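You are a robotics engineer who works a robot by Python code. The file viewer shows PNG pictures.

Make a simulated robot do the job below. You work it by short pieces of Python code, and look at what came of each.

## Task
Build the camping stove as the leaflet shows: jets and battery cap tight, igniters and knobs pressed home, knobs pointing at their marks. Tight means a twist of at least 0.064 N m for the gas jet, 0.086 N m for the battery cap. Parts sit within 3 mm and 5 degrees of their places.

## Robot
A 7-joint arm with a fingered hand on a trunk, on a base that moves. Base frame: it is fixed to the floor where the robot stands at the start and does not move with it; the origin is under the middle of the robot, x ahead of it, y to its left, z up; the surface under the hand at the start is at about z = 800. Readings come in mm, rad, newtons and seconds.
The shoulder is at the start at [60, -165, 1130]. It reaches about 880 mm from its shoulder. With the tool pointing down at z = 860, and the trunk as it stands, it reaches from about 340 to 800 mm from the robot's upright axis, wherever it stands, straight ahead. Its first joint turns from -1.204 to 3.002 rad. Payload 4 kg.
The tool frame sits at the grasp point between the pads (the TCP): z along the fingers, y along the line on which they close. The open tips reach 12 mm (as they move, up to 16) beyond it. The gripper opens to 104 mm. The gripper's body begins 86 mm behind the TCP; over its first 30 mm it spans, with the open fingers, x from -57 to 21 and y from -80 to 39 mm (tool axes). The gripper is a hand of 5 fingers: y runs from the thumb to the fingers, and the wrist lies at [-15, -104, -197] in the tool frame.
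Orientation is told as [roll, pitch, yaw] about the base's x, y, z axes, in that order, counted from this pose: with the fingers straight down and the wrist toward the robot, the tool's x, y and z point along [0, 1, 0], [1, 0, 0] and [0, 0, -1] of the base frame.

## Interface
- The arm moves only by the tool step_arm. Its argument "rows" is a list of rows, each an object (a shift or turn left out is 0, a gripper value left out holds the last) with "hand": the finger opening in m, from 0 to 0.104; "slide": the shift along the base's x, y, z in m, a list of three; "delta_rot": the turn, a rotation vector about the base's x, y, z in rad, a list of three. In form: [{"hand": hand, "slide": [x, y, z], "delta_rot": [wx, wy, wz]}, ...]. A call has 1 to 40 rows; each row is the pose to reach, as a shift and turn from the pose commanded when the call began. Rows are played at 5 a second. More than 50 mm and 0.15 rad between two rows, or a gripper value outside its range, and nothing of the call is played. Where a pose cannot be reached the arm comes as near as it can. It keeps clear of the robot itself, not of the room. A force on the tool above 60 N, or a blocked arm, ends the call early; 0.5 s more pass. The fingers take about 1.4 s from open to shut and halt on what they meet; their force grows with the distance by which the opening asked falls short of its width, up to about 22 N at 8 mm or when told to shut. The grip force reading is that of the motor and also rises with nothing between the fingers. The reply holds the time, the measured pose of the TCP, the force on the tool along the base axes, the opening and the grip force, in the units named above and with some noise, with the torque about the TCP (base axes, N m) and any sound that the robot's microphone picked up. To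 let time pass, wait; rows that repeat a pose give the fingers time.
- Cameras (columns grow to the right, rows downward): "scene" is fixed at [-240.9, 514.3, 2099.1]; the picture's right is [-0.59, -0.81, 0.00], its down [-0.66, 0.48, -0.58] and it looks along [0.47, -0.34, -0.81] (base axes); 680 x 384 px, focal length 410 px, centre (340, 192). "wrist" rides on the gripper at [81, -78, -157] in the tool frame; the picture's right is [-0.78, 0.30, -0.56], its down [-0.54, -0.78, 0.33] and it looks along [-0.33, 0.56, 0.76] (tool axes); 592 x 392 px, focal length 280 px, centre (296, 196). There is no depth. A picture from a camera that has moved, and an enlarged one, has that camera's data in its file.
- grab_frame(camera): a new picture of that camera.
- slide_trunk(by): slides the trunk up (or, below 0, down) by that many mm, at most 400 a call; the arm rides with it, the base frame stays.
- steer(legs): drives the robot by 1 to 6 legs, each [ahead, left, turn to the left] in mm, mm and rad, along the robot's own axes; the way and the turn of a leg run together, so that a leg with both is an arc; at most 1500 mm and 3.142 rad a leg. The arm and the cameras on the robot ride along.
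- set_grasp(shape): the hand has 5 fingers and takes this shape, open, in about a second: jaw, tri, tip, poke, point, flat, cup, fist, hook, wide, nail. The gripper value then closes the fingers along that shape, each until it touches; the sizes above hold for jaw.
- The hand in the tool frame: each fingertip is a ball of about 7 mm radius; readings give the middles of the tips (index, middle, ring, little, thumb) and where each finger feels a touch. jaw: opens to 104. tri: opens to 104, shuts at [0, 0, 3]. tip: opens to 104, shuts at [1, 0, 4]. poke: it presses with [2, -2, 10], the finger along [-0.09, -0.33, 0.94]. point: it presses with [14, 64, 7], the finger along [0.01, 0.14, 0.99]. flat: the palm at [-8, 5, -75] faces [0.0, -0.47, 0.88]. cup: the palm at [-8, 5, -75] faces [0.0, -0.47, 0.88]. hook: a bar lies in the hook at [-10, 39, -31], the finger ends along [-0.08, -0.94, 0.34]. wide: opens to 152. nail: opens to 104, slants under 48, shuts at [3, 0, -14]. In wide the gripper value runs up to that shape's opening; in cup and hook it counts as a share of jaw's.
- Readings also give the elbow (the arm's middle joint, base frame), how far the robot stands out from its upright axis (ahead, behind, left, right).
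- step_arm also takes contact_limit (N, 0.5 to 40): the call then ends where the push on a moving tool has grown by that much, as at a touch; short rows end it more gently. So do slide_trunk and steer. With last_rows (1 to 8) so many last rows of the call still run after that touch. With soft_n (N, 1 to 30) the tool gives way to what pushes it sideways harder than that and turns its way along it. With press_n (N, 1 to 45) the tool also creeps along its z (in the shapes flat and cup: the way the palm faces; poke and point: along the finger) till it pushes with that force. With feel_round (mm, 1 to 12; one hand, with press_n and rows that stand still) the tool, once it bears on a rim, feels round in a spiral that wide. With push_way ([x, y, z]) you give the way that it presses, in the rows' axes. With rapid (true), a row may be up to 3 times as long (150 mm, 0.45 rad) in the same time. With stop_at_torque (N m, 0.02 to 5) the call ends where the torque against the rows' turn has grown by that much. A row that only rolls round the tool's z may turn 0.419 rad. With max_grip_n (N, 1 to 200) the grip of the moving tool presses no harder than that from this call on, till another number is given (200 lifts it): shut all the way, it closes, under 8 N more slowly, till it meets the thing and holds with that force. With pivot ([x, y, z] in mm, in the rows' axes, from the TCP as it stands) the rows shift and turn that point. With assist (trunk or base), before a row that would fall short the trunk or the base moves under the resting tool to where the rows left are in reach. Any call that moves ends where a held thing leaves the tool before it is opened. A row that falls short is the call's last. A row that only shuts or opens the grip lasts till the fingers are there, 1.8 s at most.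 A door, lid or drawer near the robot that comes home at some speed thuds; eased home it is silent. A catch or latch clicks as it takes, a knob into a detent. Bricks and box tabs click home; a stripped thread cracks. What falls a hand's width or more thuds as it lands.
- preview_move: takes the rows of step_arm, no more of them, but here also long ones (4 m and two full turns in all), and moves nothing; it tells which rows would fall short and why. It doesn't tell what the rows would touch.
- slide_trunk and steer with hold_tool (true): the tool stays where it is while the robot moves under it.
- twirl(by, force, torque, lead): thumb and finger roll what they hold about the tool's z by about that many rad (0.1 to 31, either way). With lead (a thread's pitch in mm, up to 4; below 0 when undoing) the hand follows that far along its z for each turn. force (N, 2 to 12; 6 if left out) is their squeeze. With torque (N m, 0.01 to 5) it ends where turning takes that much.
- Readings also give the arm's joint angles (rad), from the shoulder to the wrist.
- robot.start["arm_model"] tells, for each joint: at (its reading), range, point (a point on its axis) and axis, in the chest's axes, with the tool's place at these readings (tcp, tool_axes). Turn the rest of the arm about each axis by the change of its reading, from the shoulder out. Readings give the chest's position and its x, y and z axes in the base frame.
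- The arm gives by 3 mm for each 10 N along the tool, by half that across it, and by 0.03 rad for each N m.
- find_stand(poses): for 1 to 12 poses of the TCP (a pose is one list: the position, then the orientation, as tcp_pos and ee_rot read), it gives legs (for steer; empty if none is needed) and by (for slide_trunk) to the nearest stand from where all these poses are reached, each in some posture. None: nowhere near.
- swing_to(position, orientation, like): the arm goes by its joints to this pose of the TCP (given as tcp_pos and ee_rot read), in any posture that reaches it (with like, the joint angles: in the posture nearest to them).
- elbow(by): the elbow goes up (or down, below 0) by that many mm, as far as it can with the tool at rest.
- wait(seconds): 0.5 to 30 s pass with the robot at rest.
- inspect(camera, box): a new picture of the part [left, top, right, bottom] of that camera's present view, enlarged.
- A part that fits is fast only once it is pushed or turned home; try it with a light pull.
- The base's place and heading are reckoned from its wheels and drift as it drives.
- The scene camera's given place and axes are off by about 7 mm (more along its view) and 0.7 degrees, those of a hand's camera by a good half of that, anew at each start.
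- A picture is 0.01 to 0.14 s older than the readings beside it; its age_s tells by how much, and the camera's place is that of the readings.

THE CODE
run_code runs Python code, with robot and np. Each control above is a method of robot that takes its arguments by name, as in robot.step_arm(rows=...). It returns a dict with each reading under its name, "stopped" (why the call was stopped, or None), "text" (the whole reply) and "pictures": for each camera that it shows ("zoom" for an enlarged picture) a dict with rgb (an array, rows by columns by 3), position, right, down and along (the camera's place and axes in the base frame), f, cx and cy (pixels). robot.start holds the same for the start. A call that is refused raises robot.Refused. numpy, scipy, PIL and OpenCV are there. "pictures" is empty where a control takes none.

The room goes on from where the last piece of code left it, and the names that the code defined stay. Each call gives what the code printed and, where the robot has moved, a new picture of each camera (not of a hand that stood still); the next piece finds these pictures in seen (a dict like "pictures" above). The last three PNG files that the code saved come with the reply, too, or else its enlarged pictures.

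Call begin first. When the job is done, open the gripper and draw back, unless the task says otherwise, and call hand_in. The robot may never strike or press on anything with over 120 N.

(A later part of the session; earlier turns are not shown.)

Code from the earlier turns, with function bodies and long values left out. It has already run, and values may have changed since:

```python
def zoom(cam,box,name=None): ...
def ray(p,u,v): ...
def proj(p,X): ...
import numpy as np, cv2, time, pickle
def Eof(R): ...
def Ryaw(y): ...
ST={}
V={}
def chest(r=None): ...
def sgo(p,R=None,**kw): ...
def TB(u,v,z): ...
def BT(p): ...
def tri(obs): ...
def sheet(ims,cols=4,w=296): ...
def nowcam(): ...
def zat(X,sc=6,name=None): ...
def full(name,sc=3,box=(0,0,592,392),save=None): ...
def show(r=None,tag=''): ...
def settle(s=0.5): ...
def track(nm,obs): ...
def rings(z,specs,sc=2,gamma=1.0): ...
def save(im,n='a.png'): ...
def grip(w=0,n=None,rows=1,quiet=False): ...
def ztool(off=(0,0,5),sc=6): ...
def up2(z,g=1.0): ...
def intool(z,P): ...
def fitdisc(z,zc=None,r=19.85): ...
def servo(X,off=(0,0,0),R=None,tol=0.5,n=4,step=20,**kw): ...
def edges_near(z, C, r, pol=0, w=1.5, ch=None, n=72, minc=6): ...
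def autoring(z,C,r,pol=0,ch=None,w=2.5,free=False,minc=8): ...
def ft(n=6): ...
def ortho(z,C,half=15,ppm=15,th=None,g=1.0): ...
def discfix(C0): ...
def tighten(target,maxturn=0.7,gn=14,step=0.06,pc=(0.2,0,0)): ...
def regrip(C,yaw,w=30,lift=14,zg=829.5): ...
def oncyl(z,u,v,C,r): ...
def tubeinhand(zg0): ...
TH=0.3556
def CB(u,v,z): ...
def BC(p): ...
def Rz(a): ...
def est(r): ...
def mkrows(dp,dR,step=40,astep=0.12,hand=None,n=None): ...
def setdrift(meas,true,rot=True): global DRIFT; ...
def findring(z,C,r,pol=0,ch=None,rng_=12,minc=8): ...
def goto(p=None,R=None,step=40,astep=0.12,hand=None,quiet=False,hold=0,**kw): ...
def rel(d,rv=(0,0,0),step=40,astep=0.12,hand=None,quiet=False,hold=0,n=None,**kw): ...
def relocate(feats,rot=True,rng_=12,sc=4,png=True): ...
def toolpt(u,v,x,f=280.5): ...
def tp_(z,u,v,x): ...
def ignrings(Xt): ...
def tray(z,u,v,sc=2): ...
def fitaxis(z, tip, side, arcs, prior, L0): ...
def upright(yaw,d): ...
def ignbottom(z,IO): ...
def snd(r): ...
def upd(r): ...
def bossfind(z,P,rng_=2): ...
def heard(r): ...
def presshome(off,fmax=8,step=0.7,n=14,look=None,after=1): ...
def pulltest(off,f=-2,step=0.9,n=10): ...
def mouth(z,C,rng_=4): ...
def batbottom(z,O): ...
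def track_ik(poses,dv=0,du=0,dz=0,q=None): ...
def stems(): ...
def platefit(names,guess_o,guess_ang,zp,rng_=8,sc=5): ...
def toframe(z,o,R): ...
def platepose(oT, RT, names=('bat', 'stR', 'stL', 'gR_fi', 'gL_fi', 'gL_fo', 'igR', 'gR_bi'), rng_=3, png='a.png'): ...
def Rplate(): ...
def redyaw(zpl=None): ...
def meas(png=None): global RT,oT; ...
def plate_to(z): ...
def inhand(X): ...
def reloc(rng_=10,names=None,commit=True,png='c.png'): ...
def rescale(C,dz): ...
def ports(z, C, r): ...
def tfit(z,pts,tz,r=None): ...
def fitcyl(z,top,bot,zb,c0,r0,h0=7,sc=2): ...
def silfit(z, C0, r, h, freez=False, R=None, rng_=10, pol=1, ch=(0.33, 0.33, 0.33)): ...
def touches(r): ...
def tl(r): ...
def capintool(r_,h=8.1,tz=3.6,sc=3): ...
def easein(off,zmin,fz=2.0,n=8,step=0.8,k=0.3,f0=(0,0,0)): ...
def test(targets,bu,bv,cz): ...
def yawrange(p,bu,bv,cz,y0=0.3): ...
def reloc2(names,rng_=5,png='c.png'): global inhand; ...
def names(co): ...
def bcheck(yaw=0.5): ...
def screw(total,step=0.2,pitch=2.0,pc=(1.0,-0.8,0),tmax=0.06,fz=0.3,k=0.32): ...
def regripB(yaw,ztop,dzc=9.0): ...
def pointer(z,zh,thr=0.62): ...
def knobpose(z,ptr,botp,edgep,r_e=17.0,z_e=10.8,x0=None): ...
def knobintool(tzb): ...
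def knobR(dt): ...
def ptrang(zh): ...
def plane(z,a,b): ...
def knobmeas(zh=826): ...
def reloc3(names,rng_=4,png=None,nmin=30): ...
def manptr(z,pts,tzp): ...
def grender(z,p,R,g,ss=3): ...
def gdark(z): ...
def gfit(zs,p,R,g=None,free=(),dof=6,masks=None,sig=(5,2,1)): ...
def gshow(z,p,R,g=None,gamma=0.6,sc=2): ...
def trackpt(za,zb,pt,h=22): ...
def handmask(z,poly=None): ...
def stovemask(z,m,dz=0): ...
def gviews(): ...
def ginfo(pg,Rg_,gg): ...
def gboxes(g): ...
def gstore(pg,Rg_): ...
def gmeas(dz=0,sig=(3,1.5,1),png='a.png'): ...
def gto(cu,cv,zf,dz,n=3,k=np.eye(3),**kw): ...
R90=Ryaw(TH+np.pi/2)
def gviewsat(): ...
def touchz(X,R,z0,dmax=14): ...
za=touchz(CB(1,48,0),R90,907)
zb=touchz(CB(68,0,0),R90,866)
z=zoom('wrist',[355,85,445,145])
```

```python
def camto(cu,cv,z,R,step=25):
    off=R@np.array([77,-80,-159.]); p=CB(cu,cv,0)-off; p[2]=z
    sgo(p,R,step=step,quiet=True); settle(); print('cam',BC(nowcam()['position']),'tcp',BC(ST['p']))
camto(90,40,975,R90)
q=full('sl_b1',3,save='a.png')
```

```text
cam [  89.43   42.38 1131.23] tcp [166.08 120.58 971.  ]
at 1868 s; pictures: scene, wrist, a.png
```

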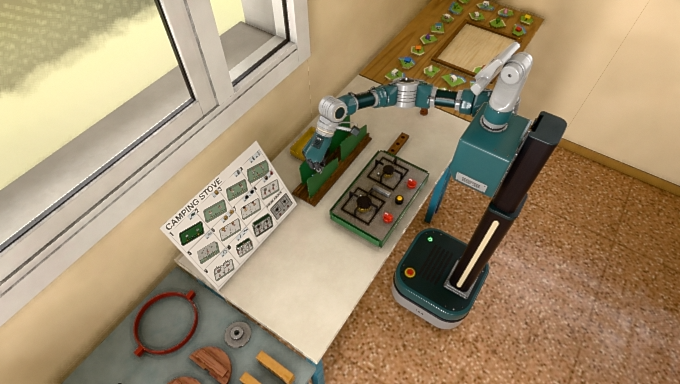

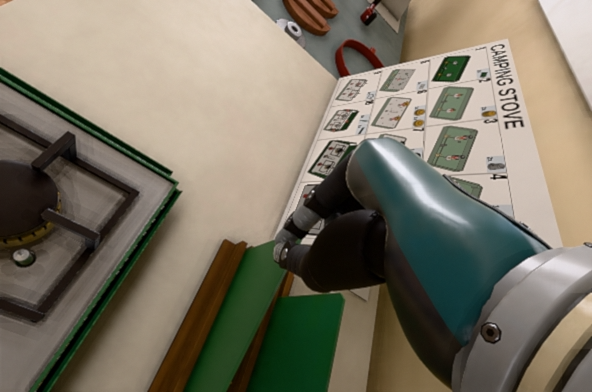

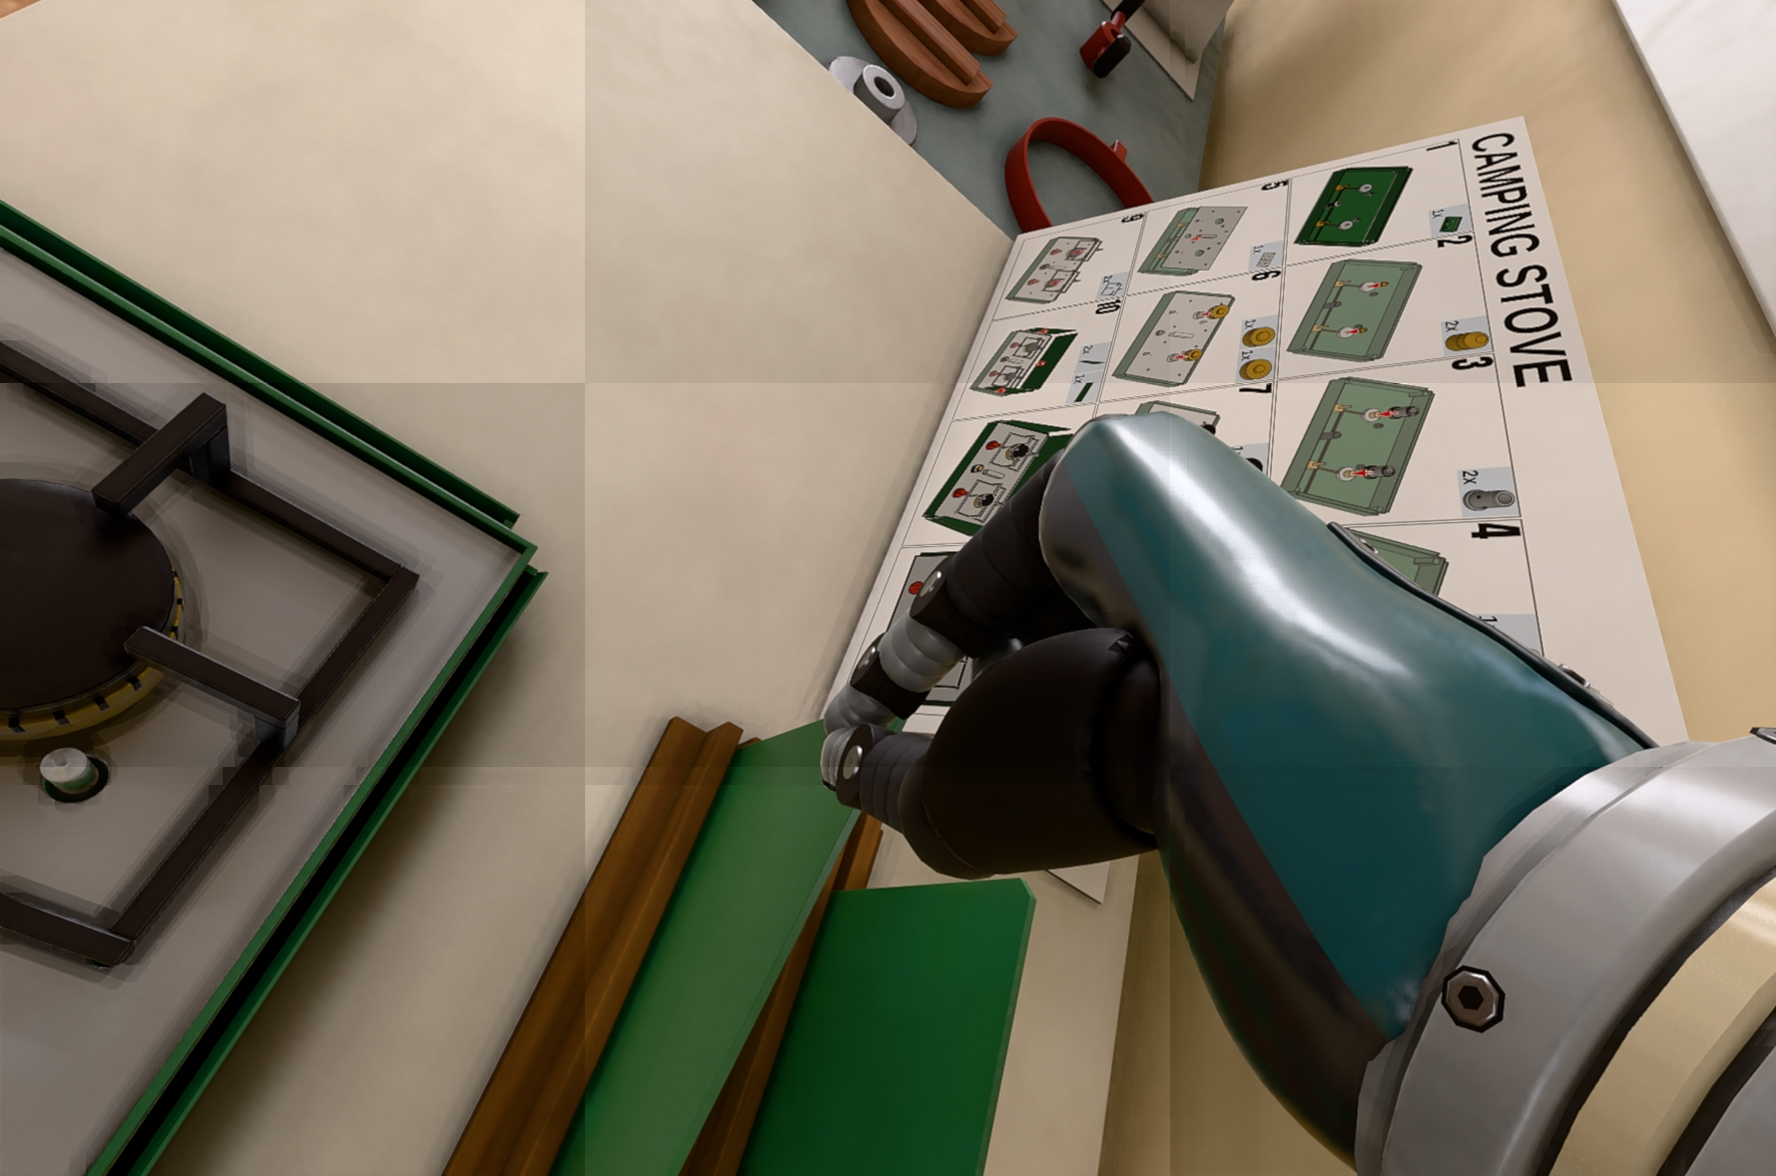

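```python
z1=zat(CB(88,172,848),6); z2=zat(CB(90,60,848),6); V['sb_a']=z1; V['sb_b']=z2
save(rings(z1,[],2,0.55),'a.png'); save(rings(z2,[],2,0.55),'b.png')
```

```text
at 1868 s; pictures: a.png, b.png
```

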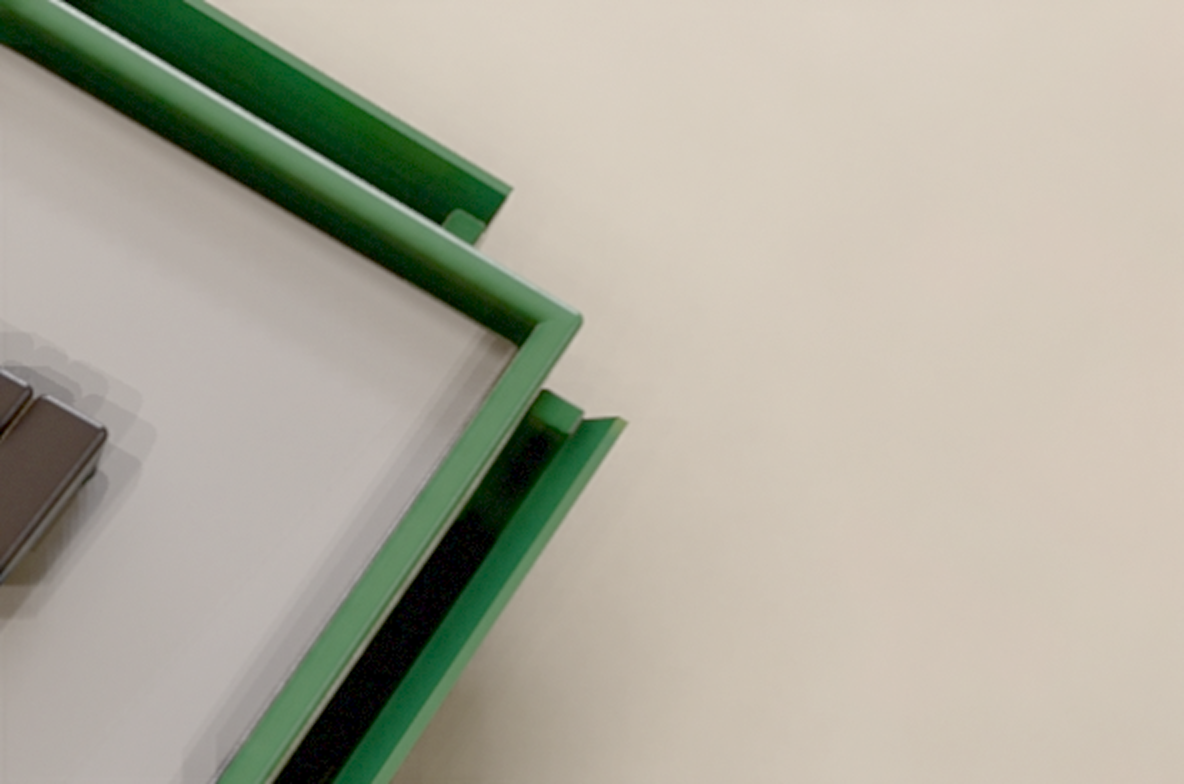

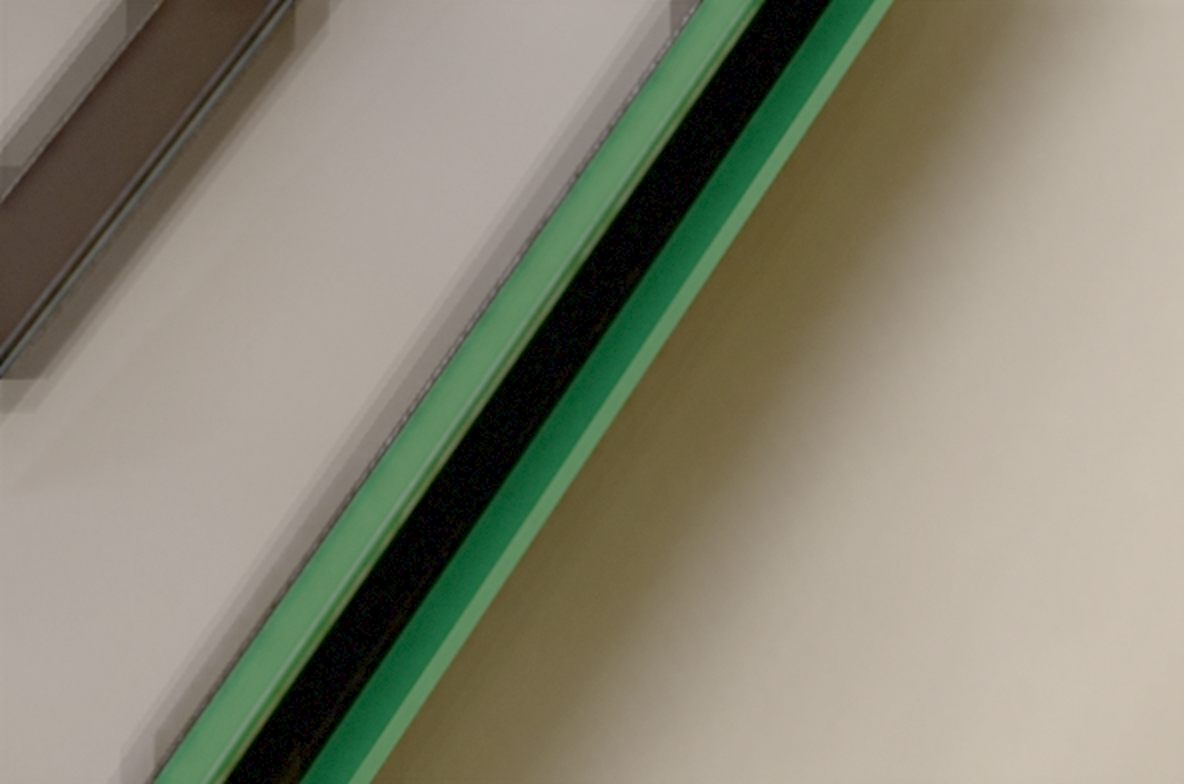

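```python
camto(150,60,975,R90); z3=zat(CB(88,172,848),6); V['sb_c']=z3; save(rings(z3,[],2,0.55),'a.png'); full('sl_b2',2)
camto(-10,175,960,Ryaw(TH+1.2)); z4=zat(CB(84,178,848),6); V['sb_d']=z4; full('sl_b3',2,save='c.png')
if z4 is not None: save(rings(z4,[],2,0.55),'b.png')
```

```text
cam [ 150.22   60.06 1134.4 ] tcp [227.45 138.63 974.63]
cam [ -13.53  173.8  1115.82] tcp [ 88.83 221.03 957.84]
at 1872 s; pictures: scene, wrist, a.png, c.png, b.png
```

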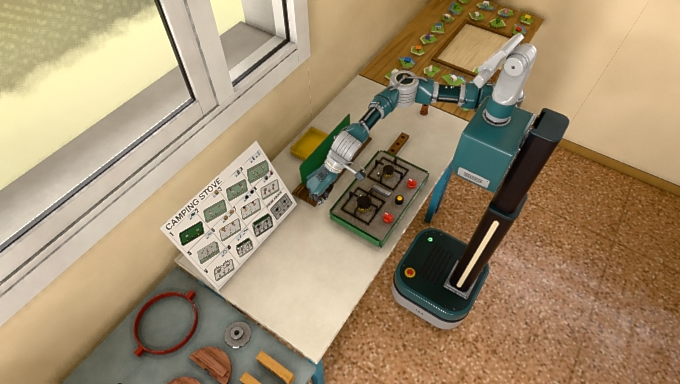

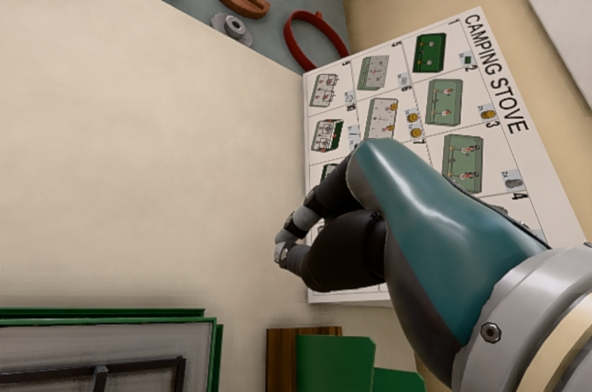

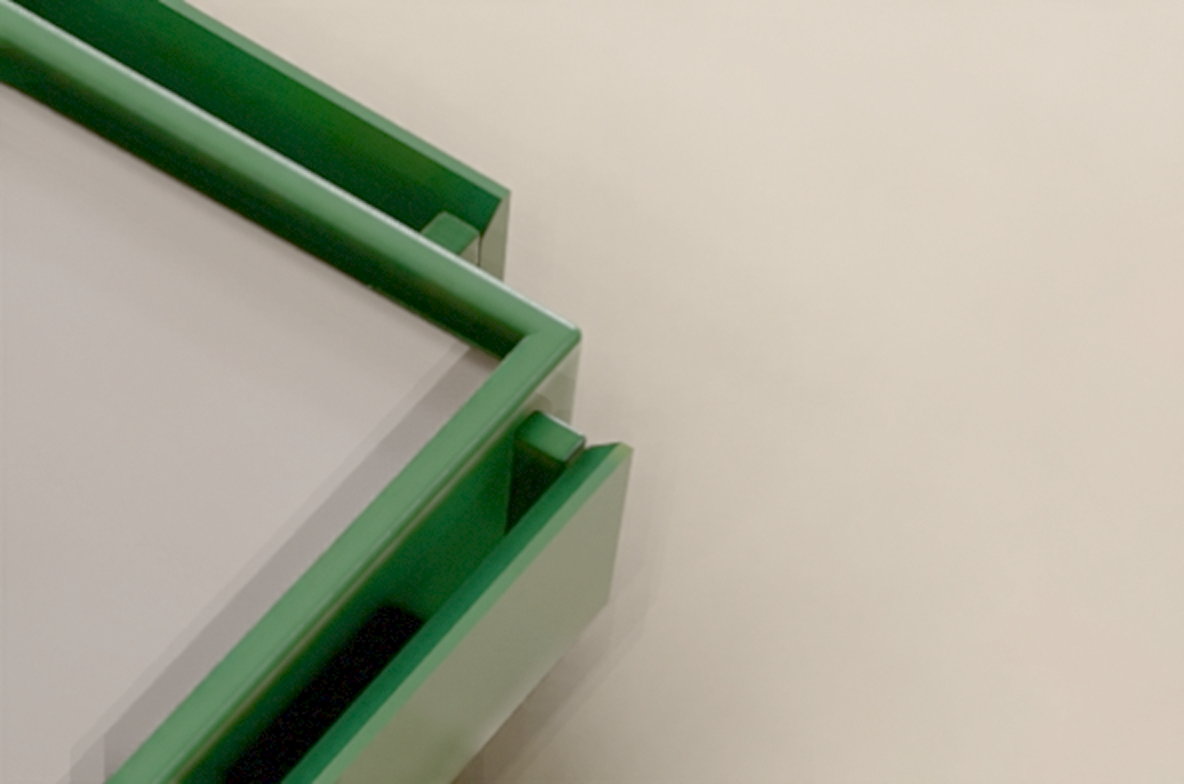

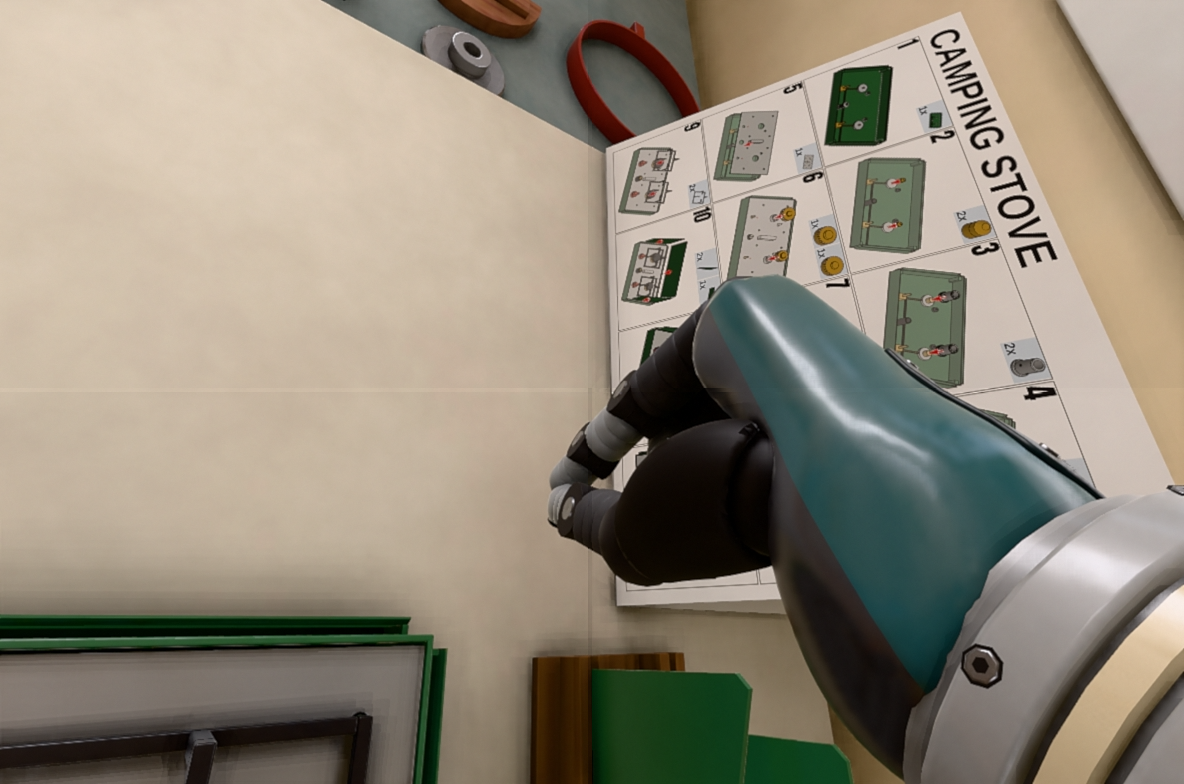

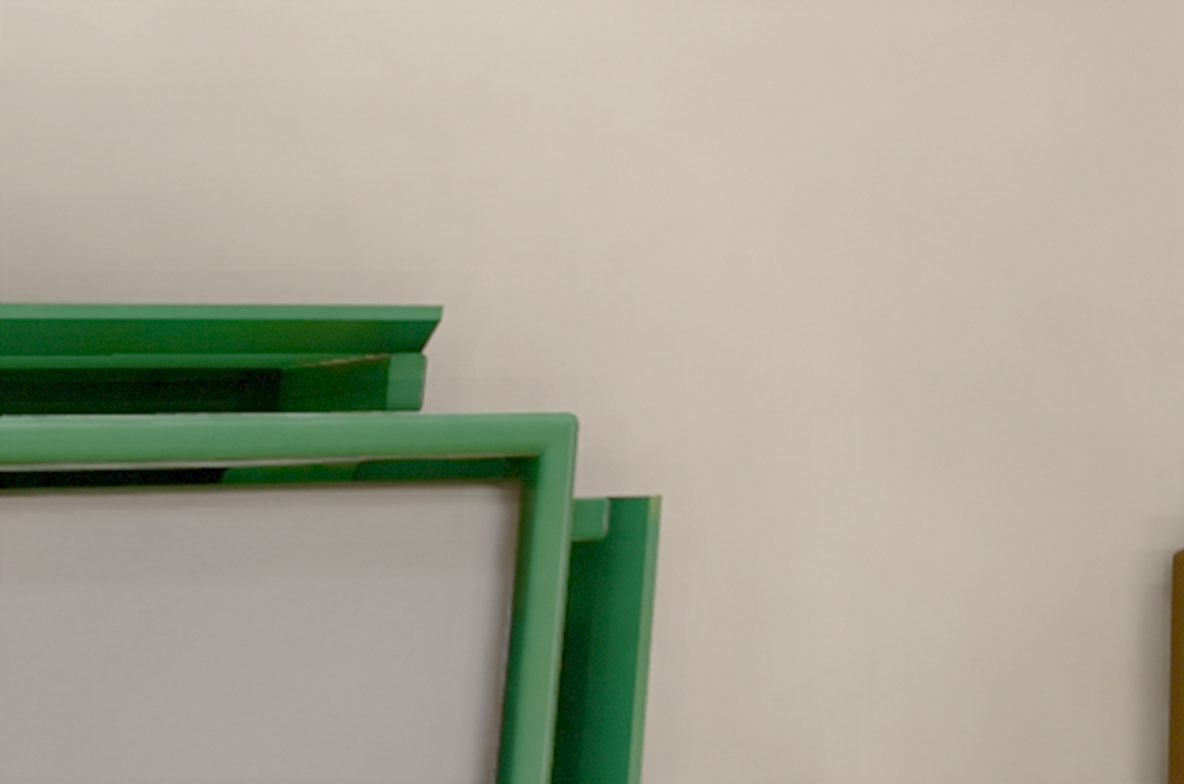

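```python
obs={'rim_o':[(582,318),(581,331),(578,413)],'rim_i':[(539,319),(527,334),(539,456)],
'blip_o':[(628,423),(633,450),(661,495)],'blip_i':[(616,418),(619,443),(650,497)],'bch':[(583,421),(586,447),(609,499)],
'bstop_out':[(583,411),(585,437),(609,499)],'bstop_in':[(568,433),(563,464),(607,540)],
'slip_o':[(513,189),(511,192),(443,306)],'slip_i':[(508,198),(502,201),(441,320)],'sch':[(486,226),(482,234),(424,352)],
'sstop_in':[(456,209),(443,212),(389,353)],'sstop_out':[(486,226),(479,233),(425,353)]}
zs=[V['sb_a'],V['sb_c'],V['sb_d']]
X,res=tri([(z,u/2,v/2) for z,(u,v) in zip(zs,obs['rim_o'])]); print(BC(X),res)
zs2=[]
for z,(u,v) in zip(zs,obs['rim_o']):
    o,d=ray(z,u/2,v/2); sh=X-(o+d*((X-o)@d)); z2=dict(z); z2['position']=np.array(z['position'])+sh; zs2.append(z2)
for k,o in obs.items():
    Y,res=tri([(z,u/2,v/2) for z,(u,v) in zip(zs2,o)]); print(k,(BC(Y)-BC(X)).round(2),res)
def onplane(z,uv,axis,val):
    o,d=ray(z,*uv); a=BC(o); b=BC(o+d)-a; return a+b*(val-a[axis])/b[axis]
print('outer wall bottom',onplane(zs2[1],(609/2,602/2),1,BC(X)[1]-5)-BC(X))
print('side floor',onplane(zs2[2],(281/2,390/2),0,BC(X)[0]-12.5)-BC(X))
```

```text
[ 83.69 177.55 846.12] [0.68 0.49 0.34]
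rim_o [-0. -0.  0.] [0. 0. 0.]
rim_i [-2.69 -2.65  0.57] [0.24 0.26 0.33]
blip_o [ 7.82 -5.66 -1.69] [0.17 0.07 0.18]
blip_i [ 6.82 -5.83 -1.5 ] [0.08 0.05 0.11]
bch [ 4.72 -6.06 -4.79] [0.04 0.1  0.07]
bstop_out [ 4.33 -5.92 -3.52] [0.11 0.09 0.08]
bstop_in [ 4.4  -8.68 -3.26] [0.29 0.23 0.16]
slip_o [-10.58   7.61  -1.25] [0.13 0.12 0.15]
slip_i [-10.56   6.64  -1.33] [0.16 0.07 0.17]
sch [-10.73   4.55  -3.99] [0.18 0.15 0.21]
sstop_in [-13.51   4.39  -3.62] [0.1  0.05 0.11]
sstop_out [-10.77   4.41  -3.67] [0.17 0.09 0.15]
outer wall bottom [  7.2   -5.   -37.06]
side floor [-12.5    2.43 -34.9 ]
at 1872 s; pictures: none, as the robot has not moved
```

```python
Rf=Ryaw(TH); Rm=Ryaw(TH-np.pi/2)
tg=[('pickB',TB(594,-309,920),Rf),('pickB hi',TB(594,-309,1070),Rf),('placeB',TB(428,-266,925),Rf),('placeB hi',TB(428,-266,1070),Rf)]
for b in ((-60,-160,1138),(-100,-160,1138),(-60,-250,1138),(-60,-160,1200)):
    print(b); test(tg,*b)
print('--- right slot')
tg=[('pick',TB(536,-400,905),Rf),('pick hi',TB(536,-400,1020),Rf),('place hi',TB(330,-448,1000),Rm),('place',TB(330,-448,905),Rm)]
for b in ((-60,0,1138),(0,50,1138),(-60,-160,1138),(-150,-160,1138)):
    print(b); test(tg,*b)
print('--- left slot')
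tg=[('pick',TB(536,-190,905),Rf),('pick hi',TB(536,-190,1020),Rf),('place hi',TB(330,-84,1000),Rm),('place',TB(330,-84,905),Rm)]
for b in ((0,400,1138),(-30,330,1138),(-100,200,1138)):
    print(b); test(tg,*b)
```

```text
(-60, -160, 1138)
   pickB | near: e0 m0.90 j6 [ 1.55  0.79 -1.6   1.59  1.04 -1.11  0.96] elbow [ 257. -544. 1133.] | best [(np.float64(0.9), 6), (np.float64(0.05), 2)]
   pickB hi | near: e0 m0.70 j6 [ 1.82  0.75 -1.56  1.52  1.28 -1.3   0.82] elbow [ 257. -535. 1204.] | best [(np.float64(0.7), 6), (np.float64(0.58), 6)]
   placeB | near: e0 m0.28 j4 [ 1.61  0.95 -1.67  2.23  0.91 -1.35  1.39] elbow [ 218. -583. 1146.] | best [(np.float64(0.28), 4), (np.float64(0.28), 4)]
   placeB hi | near: e0 m0.37 j4 [ 1.99  0.92 -1.62  2.15  1.33 -1.46  1.25] elbow [ 206. -577. 1228.] | best [(np.float64(0.37), 4), (np.float64(0.37), 4)]
(-100, -160, 1138)
   pickB | near: e0 m0.94 j6 [ 1.54  0.69 -1.59  1.4   1.08 -1.07  0.85] elbow [ 236. -520. 1130.] | best [(np.float64(0.94), 6), (np.float64(0.76), 6)]
   pickB hi | near: e0 m0.74 j6 [ 1.79  0.66 -1.54  1.33  1.29 -1.27  0.72] elbow [ 237. -510. 1202.] | best [(np.float64(0.74), 6), (np.float64(0.57), 7)]
   placeB | near: e0 m0.42 j4 [ 1.6   0.9  -1.66  2.09  0.93 -1.3   1.31] elbow [ 190. -572. 1144.] | best [(np.float64(0.42), 4), (np.float64(0.42), 4)]
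   placeB hi | near: e0 m0.50 j4 [ 1.94  0.87 -1.61  2.01  1.3  -1.43  1.18] elbow [ 182. -565. 1224.] | best [(np.float64(0.5), 4), (np.float64(0.49), 6)]
(-60, -250, 1138)
   pickB | near: e0 m0.82 j6 [ 1.56  0.59 -1.62  1.56  0.99 -1.18  1.12] elbow [ 296. -579. 1135.] | best [(np.float64(0.82), 6), (np.float64(0.37), 6)]
   pickB hi | near: e0 m0.67 j6 [ 1.84  0.56 -1.59  1.48  1.26 -1.34  0.98] elbow [ 290. -570. 1218.] | best [(np.float64(0.67), 6), (np.float64(0.05), 6)]
   placeB | near: e0 m0.36 j4 [ 1.67  0.65 -1.74  2.15  0.93 -1.43  1.6 ] elbow [ 285. -596. 1165.] | best [(np.float64(0.36), 4), (np.float64(0.14), 6)]
   placeB hi | near: e0 m0.44 j4 [ 2.04  0.64 -1.67  2.07  1.34 -1.46  1.46] elbow [ 257. -595. 1266.] | best [(np.float64(0.44), 4), (np.float64(0.44), 4)]
(-60, -160, 1200)
   pickB | near: e0 m0.95 j3 [ 1.44  0.77 -1.62  1.56  0.94 -1.02  1.01] elbow [ 258. -541. 1165.] | best [(np.float64(0.95), 3), (np.float64(0.75), 6)]
   pickB hi | near: e0 m0.78 j6 [ 1.71  0.78 -1.57  1.58  1.19 -1.23  0.88] elbow [ 257. -542. 1236.] | best [(np.float64(0.78), 6), (np.float64(0.33), 6)]
   placeB | near: e0 m0.31 j4 [ 1.44  0.93 -1.7   2.2   0.73 -1.29  1.44] elbow [ 219. -580. 1171.] | best [(np.float64(0.31), 4), (np.float64(0.29), 6)]
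   placeB hi | near: e0 m0.30 j4 [ 1.83  0.94 -1.64  2.21  1.16 -1.41  1.32] elbow [ 212. -582. 1256.] | best [(np.float64(0.3), 4), (np.float64(0.3), 4)]
--- right slot
(-60, 0, 1138)
   pick | near: e0 m0.96 j3 [ 1.51  1.28 -1.6   1.54  1.35 -0.86  0.35] elbow [ 119. -480. 1132.] | best [(np.float64(0.96), 3), (np.float64(0.63), 6)]
   pick hi | near: e0 m0.87 j6 [ 1.71  1.27 -1.51  1.52  1.43 -1.13  0.29] elbow [ 123. -478. 1157.] | best [(np.float64(0.87), 6), (np.float64(0.53), 6)]
   place hi | near: e8 m0.00 j6 [ 1.86  1.52 -1.68  2.08  1.08 -2.01  1.96] elbow [  39. -499. 1148.] | best [(np.float64(0.43), 4), (np.float64(0.43), 4)]
   place | near: e0 m0.19 j6 [ 1.55  1.53 -1.67  2.09  0.97 -1.81  2.11] elbow [  37. -500. 1137.] | best [(np.float64(0.42), 4), (np.float64(0.23), 2)]
(0, 50, 1138)
   pick | near: e0 m0.88 j4 [ 1.52  1.48 -1.62  1.63  1.43 -0.83  0.22] elbow [ 114. -447. 1136.] | best [(np.float64(0.88), 4), (np.float64(0.62), 1)]
   pick hi | near: e0 m0.86 j6 [ 1.72  1.46 -1.5   1.61  1.49 -1.15  0.18] elbow [ 120. -446. 1149.] | best [(np.float64(0.86), 6), (np.float64(0.72), 2)]
   place hi | near: e0 m0.12 j6 [ 1.32  1.78 -1.16  2.15  1.08 -1.89  1.83] elbow [  14. -448. 1161.] | best [(np.float64(0.36), 4), (np.float64(0.17), 7)]
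   place | near: e0 m0.32 j6 [ 1.39  1.77 -1.54  2.16  0.93 -1.69  1.98] elbow [  16. -449. 1149.] | best [(np.float64(0.35), 4), (np.float64(0.35), 4)]
(-60, -160, 1138)
   pick | near: e0 m0.72 j4 [ 1.52  1.09 -1.61  1.8   1.05 -1.03  0.88] elbow [ 179. -611. 1129.] | best [(np.float64(0.72), 4), (np.float64(0.31), 3)]
   pick hi | near: e0 m0.74 j4 [ 1.74  1.07 -1.55  1.77  1.25 -1.23  0.76] elbow [ 180. -608. 1169.] | best [(np.float64(0.74), 4), (np.float64(0.31), 2)]
   place hi | near: e0 m0.09 j6 [ 2.35  1.05 -2.26  2.25  1.54 -1.92  2.6 ] elbow [ 142. -606. 1259.] | best [(np.float64(0.26), 2), (np.float64(0.09), 6)]
   place | near: e0 m0.13 j6 [ 1.94  1.09 -2.13  2.26  1.29 -1.88  2.7 ] elbow [ 167. -613. 1191.] | best [(np.float64(0.23), 7), (np.float64(0.15), 6)]
(-150, -160, 1138)
   pick | near: e0 m0.98 j3 [ 1.51  0.86 -1.58  1.4   1.15 -0.97  0.68] elbow [ 148. -564. 1124.] | best [(np.float64(0.98), 3), (np.float64(0.58), 7)]
   pick hi | near: e0 m0.84 j6 [ 1.7   0.85 -1.54  1.37  1.29 -1.16  0.59] elbow [ 150. -561. 1170.] | best [(np.float64(0.84), 6), (np.float64(0.61), 6)]
   place hi | near: e0 m0.17 j6 [ 2.21  0.89 -2.21  1.93  1.5  -1.84  2.44] elbow [ 101. -573. 1265.] | best [(np.float64(0.18), 2), (np.float64(0.17), 6)]
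   place | near: e0 m0.21 j6 [ 1.89  0.93 -2.09  1.94  1.3  -1.8   2.54] elbow [ 122. -581. 1197.] | best [(np.float64(0.21), 6), (np.float64(0.17), 2)]
--- left slot
(0, 400, 1138)
   pick | near: e0 m0.96 j3 [ 1.5   1.43 -1.61  1.12  1.84 -0.86 -0.39] elbow [ 133.  -94. 1134.] | best [(np.float64(0.96), 3), (np.float64(0.88), 6)]
   pick hi | near: e0 m0.84 j6 [ 1.71  1.41 -1.49  1.1   1.69 -1.17 -0.32] elbow [ 139.  -92. 1152.] | best [(np.float64(0.84), 6), (np.float64(0.59), 1)]
   place hi | near: e0 m0.09 j6 [ 1.31  1.77 -1.14  2.18  1.1  -1.92  1.87] elbow [  20.  -99. 1160.] | best [(np.float64(0.33), 4), (np.float64(0.22), 2)]
   place | near: e0 m0.29 j6 [ 1.38  1.76 -1.53  2.19  0.94 -1.72  2.02] elbow [  21.  -99. 1149.] | best [(np.float64(0.32), 4), (np.float64(0.31), 3)]
(-30, 330, 1138)
   pick | near: e0 m0.96 j3 [ 1.5   1.39 -1.6   1.3   1.65 -0.83 -0.1 ] elbow [ 116. -161. 1133.] | best [(np.float64(0.96), 3), (np.float64(0.56), 3)]
   pick hi | near: e0 m0.88 j6 [ 1.71  1.37 -1.5   1.27  1.6  -1.13 -0.09] elbow [ 121. -159. 1153.] | best [(np.float64(0.88), 6), (np.float64(0.58), 1)]
   place hi | near: e37 m0.00 j6 [ 1.86  1.54 -1.66  2.23  1.15 -2.01  2.08] elbow [  63. -170. 1146.] | best [(np.float64(0.28), 4), (np.float64(0.17), 2)]
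   place | near: e0 m0.13 j6 [ 1.53  1.55 -1.66  2.24  0.99 -1.88  2.22] elbow [  60. -170. 1137.] | best [(np.float64(0.27), 4), (np.float64(0.19), 2)]
(-100, 200, 1138)
   pick | near: e0 m0.98 j3 [ 1.51  1.16 -1.59  1.39  1.37 -0.87  0.32] elbow [ 117. -263. 1129.] | best [(np.float64(0.98), 3), (np.float64(0.86), 6)]
   pick hi | near: e0 m0.89 j6 [ 1.7   1.14 -1.51  1.37  1.43 -1.12  0.26] elbow [ 121. -260. 1160.] | best [(np.float64(0.89), 6), (np.float64(0.7), 6)]
   place hi | near: e0 m0.13 j6 [ 2.29  0.97 -2.25  2.11  1.53 -1.88  2.54] elbow [ 126. -229. 1266.] | best [(np.float64(0.22), 2), (np.float64(0.15), 6)]
   place | near: e0 m0.17 j6 [ 1.93  1.01 -2.12  2.12  1.3  -1.84  2.64] elbow [ 150. -237. 1198.] | best [(np.float64(0.22), 2), (np.float64(0.17), 6)]
at 1872 s; pictures: none, as the robot has not moved
```

```python
sgo(TB(470,-480,1030),Rf,step=30,quiet=True); r=settle(); print(r['joint angles'],BT(np.array(r['elbow'])),BT(chest()[0]))
r=upd(robot.steer(legs=[[-90,0,0],[0,295,0]])); show(r); print(BT(chest()[0]),BT(ST['p']),Eof(ST['R']))
```

```text
[1.808, 0.691, -1.574, 2.227, 1.147, -1.555, 1.538] [ 335.95 -796.39 1228.5 ] [   8.07 -436.41 1164.3 ]
 t 1879.0 p [ 423.7  -40.8 1034.3] e [ 0.   -0.    0.35] raw [415.4, -26.2, 1037.0] F [0.0, -0.1, 0.0] T [0.05, -0.03, 0.0] w 0.1 g 14.5 stop: None
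    | stops so far: 1, the hardest at 63 N
[ -84.56 -142.37 1163.5 ] [ 382.95 -185.73 1034.28] [ 0.   -0.    0.35]
at 1879 s; pictures: scene, wrist
```

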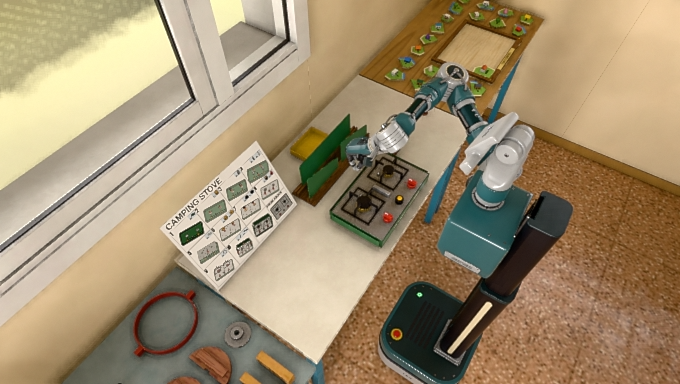

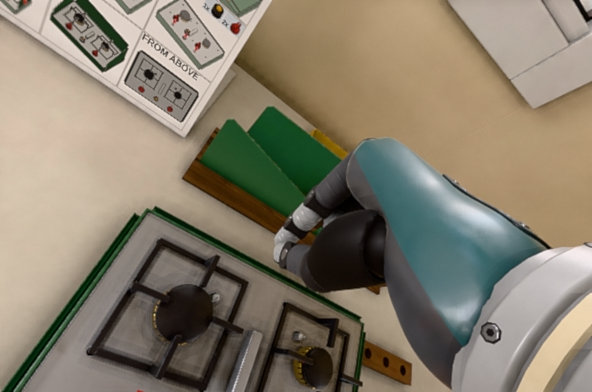

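```python
from scipy.ndimage import map_coordinates as mapc
from scipy.optimize import least_squares as lsq
def gness(z):
    if '_g' not in z:
        im=cv2.GaussianBlur(z['rgb'].astype(np.float32),(0,0),1.0); z['_g']=(im[...,1]-im[...,0])/(im[...,1]+im[...,0]+8); z['_r']=im[...,0]
    return z['_g'],z['_r']
def edgepts(z,A,B,out,n=30,rng_=6,thr=0.08,mask=None):
    G,Rd=gness(z); H,W=G.shape; pts=[]
    for t in np.linspace(0,1,n):
        X=A+(B-A)*t
        if (X-np.array(z['position']))@np.array(z['along'])<20: continue
        a=np.array(proj(z,X)); d=np.array(proj(z,X+(B-A)/np.linalg.norm(B-A)))-a; nn=np.array([-d[1],d[0]])/np.linalg.norm(d)
        if nn@(np.array(proj(z,X+out))-a)<0: nn=-nn
        L=rng_*z['f']/((X-np.array(z['position']))@np.array(z['along'])); s=np.arange(-L,L,0.5); P=a+s[:,None]*nn
        if P.min()<3 or P[:,0].max()>W-4 or P[:,1].max()>H-4: continue
        if mask is not None and not mask[P[:,1].astype(int),P[:,0].astype(int)].all(): continue
        g=mapc(G,[P[:,1],P[:,0]],order=1); rd=mapc(Rd,[P[:,1],P[:,0]],order=1)
        k=np.where(g>thr)[0]
        if len(k)<3 or k[-1]>len(s)-8: continue
        k=k[-1]; lo=max(k-6,1); hi=min(k+7,len(s)-1); gr=np.gradient(rd)[lo:hi]
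        if np.abs(gr).max()<1.5: continue
        w=np.clip(np.abs(gr)-0.5*np.abs(gr).max(),0,None); pts.append(a+nn*(s[lo:hi]@w/w.sum()))
    return np.array(pts).reshape(-1,2)
def raysof(z,uv):
    d=np.array(z['along'])+np.outer((uv[:,0]-z['cx'])/z['f'],z['right'])+np.outer((uv[:,1]-z['cy'])/z['f'],z['down'])
    return np.array(z['position']),d/np.linalg.norm(d,axis=1)[:,None]
def linres(o,d,A,B):
    n=np.cross(d,B-A); n/=np.linalg.norm(n,axis=1)[:,None]; return n@(A-o)
# case silhouette lines seen from above the case: (a,b,outward)
CLN={'back':((93.6,-172,848.5),(93.6,172,848.5),(1,0,0)),'left':((-120,187.6,848.6),(73,187.6,848.6),(0,1,0)),'right':((-120,-187.6,848.6),(73,-187.6,848.6),(0,-1,0)),'front':((-134,-177,849.8),(-134,177,849.8),(-1,0,0))}
def casefit(q,names,rng_=10,png=None,apply=True,fz=True,dz0=0,rngs=None):
    qs=q if isinstance(q,list) else [q]
    y=np.array([0,0,0,dz0*1.]); c0=np.array([-24,0,0.])
    def W(P,y): 
        P=Rz(y[2]/200)@(np.array(P,float)-c0)+c0+[y[0],y[1],-y[3]]; return CB(*P)
    for rr in (rngs or (rng_,4,2.5)):
        ob=[]
        for q_ in qs:
            m=handmask(q_)>0
            for nm in names:
                a,b,o=CLN[nm]; A,B=W(a,y),W(b,y); uv=edgepts(q_,A,B,W(np.add(a,o),y)-A,60,rr,mask=m)
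                if len(uv): ob.append((nm,q_,uv,*raysof(q_,uv)))
        def res(yy): return np.r_[np.concatenate([linres(o,d,W(CLN[nm][0],yy),W(CLN[nm][1],yy)) for nm,_,uv,o,d in ob]),(yy[3]-dz0)*(0.05 if fz else 100),yy[:3]*0.01]
        y=lsq(res,y,loss='cauchy',f_scale=0.3).x
    print('casefit du,dv',y[:2].round(2),'yaw mrad',round(y[2]*5,1),'dz',round(y[3],2),[(nm,len(uv),round(float(np.median(np.abs(linres(o,d,W(CLN[nm][0],y),W(CLN[nm][1],y))))),2)) for nm,_,uv,o,d in ob])
    if png:
        ims=[]
        for q_ in qs:
            im=q_['rgb'].copy()
            for nm,qq,uv,o,d in ob:
                if qq is q_:
                    for p in uv: cv2.circle(im,(int(round(p[0])),int(round(p[1]))),2,(255,0,0),-1)
            ims.append(im)
        save(ims[0] if len(ims)==1 else sheet(ims,2,592),png)
    if apply:
        T=[(-134,-180,850),(-134,180,850),(86,180,850),(86,-180,850)]
        setdrift(np.array([W(t,y) for t in T]),np.array([CB(*t) for t in T]))
    return y
q=full('sh1',3)
y=casefit(q,['back','left','right'],10,'a.png',apply=False)
```

```text
casefit du,dv [ 0.06 -1.7 ] yaw mrad -1.1 dz 3.74 [('back', 36, 0.03), ('left', 52, 0.06), ('right', 22, 0.18)]
at 1879 s; pictures: a.png
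```

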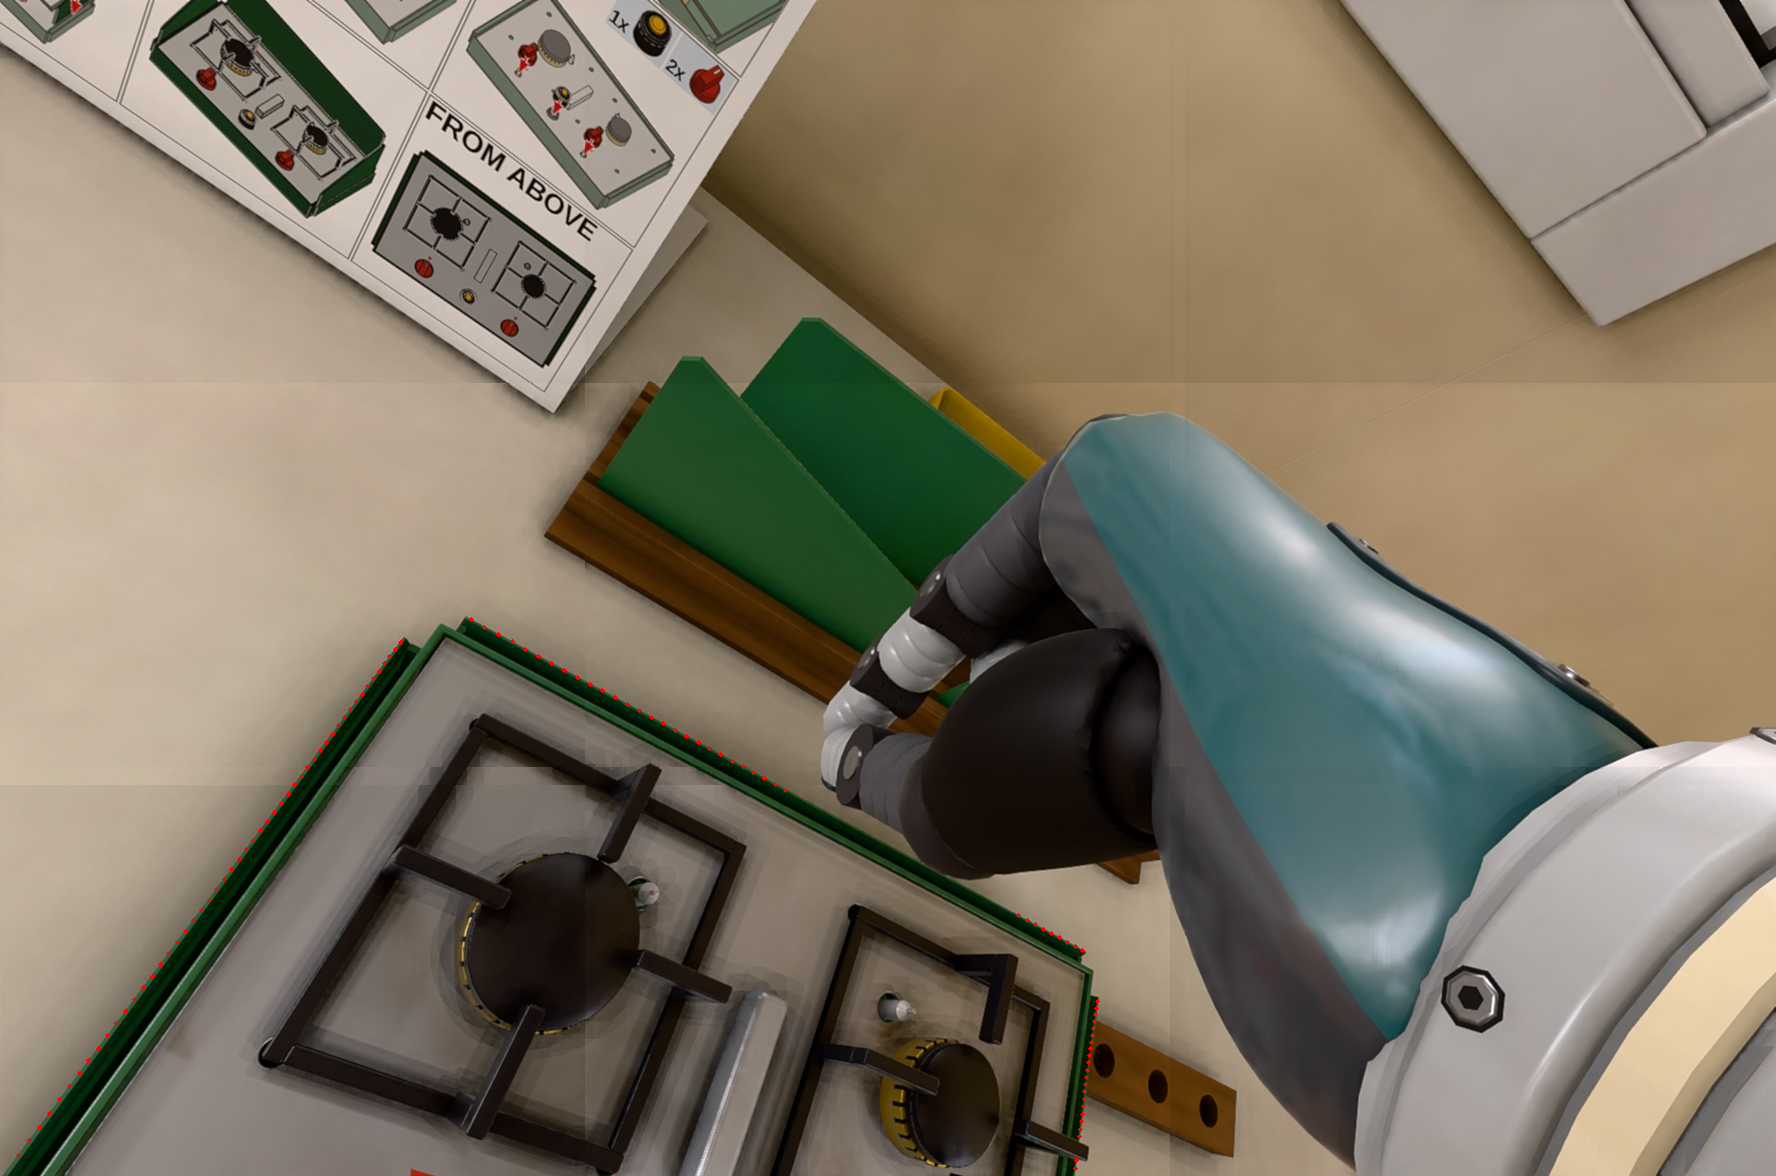

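```python
y=casefit(q,['back','left','right'],5,None,apply=True)
q=full('sh1',3)
sgo(TB(430,-330,1010),Rf,step=30,quiet=True); settle(); full('sh2',3,save='a.png')
sgo(TB(440,-540,1010),Rf,step=30,quiet=True); settle(); full('sh3',3,save='b.png')
```

```text
casefit du,dv [ 0.06 -1.7 ] yaw mrad -1.1 dz 3.74 [('back', 36, 0.03), ('left', 52, 0.06), ('right', 22, 0.18)]
drift [  8.23 -11.64 -13.5 ] res [ 0.  0. -0.  0.  0.  0.  0.  0.]
at 1884 s; pictures: scene, wrist, a.png, b.png
```

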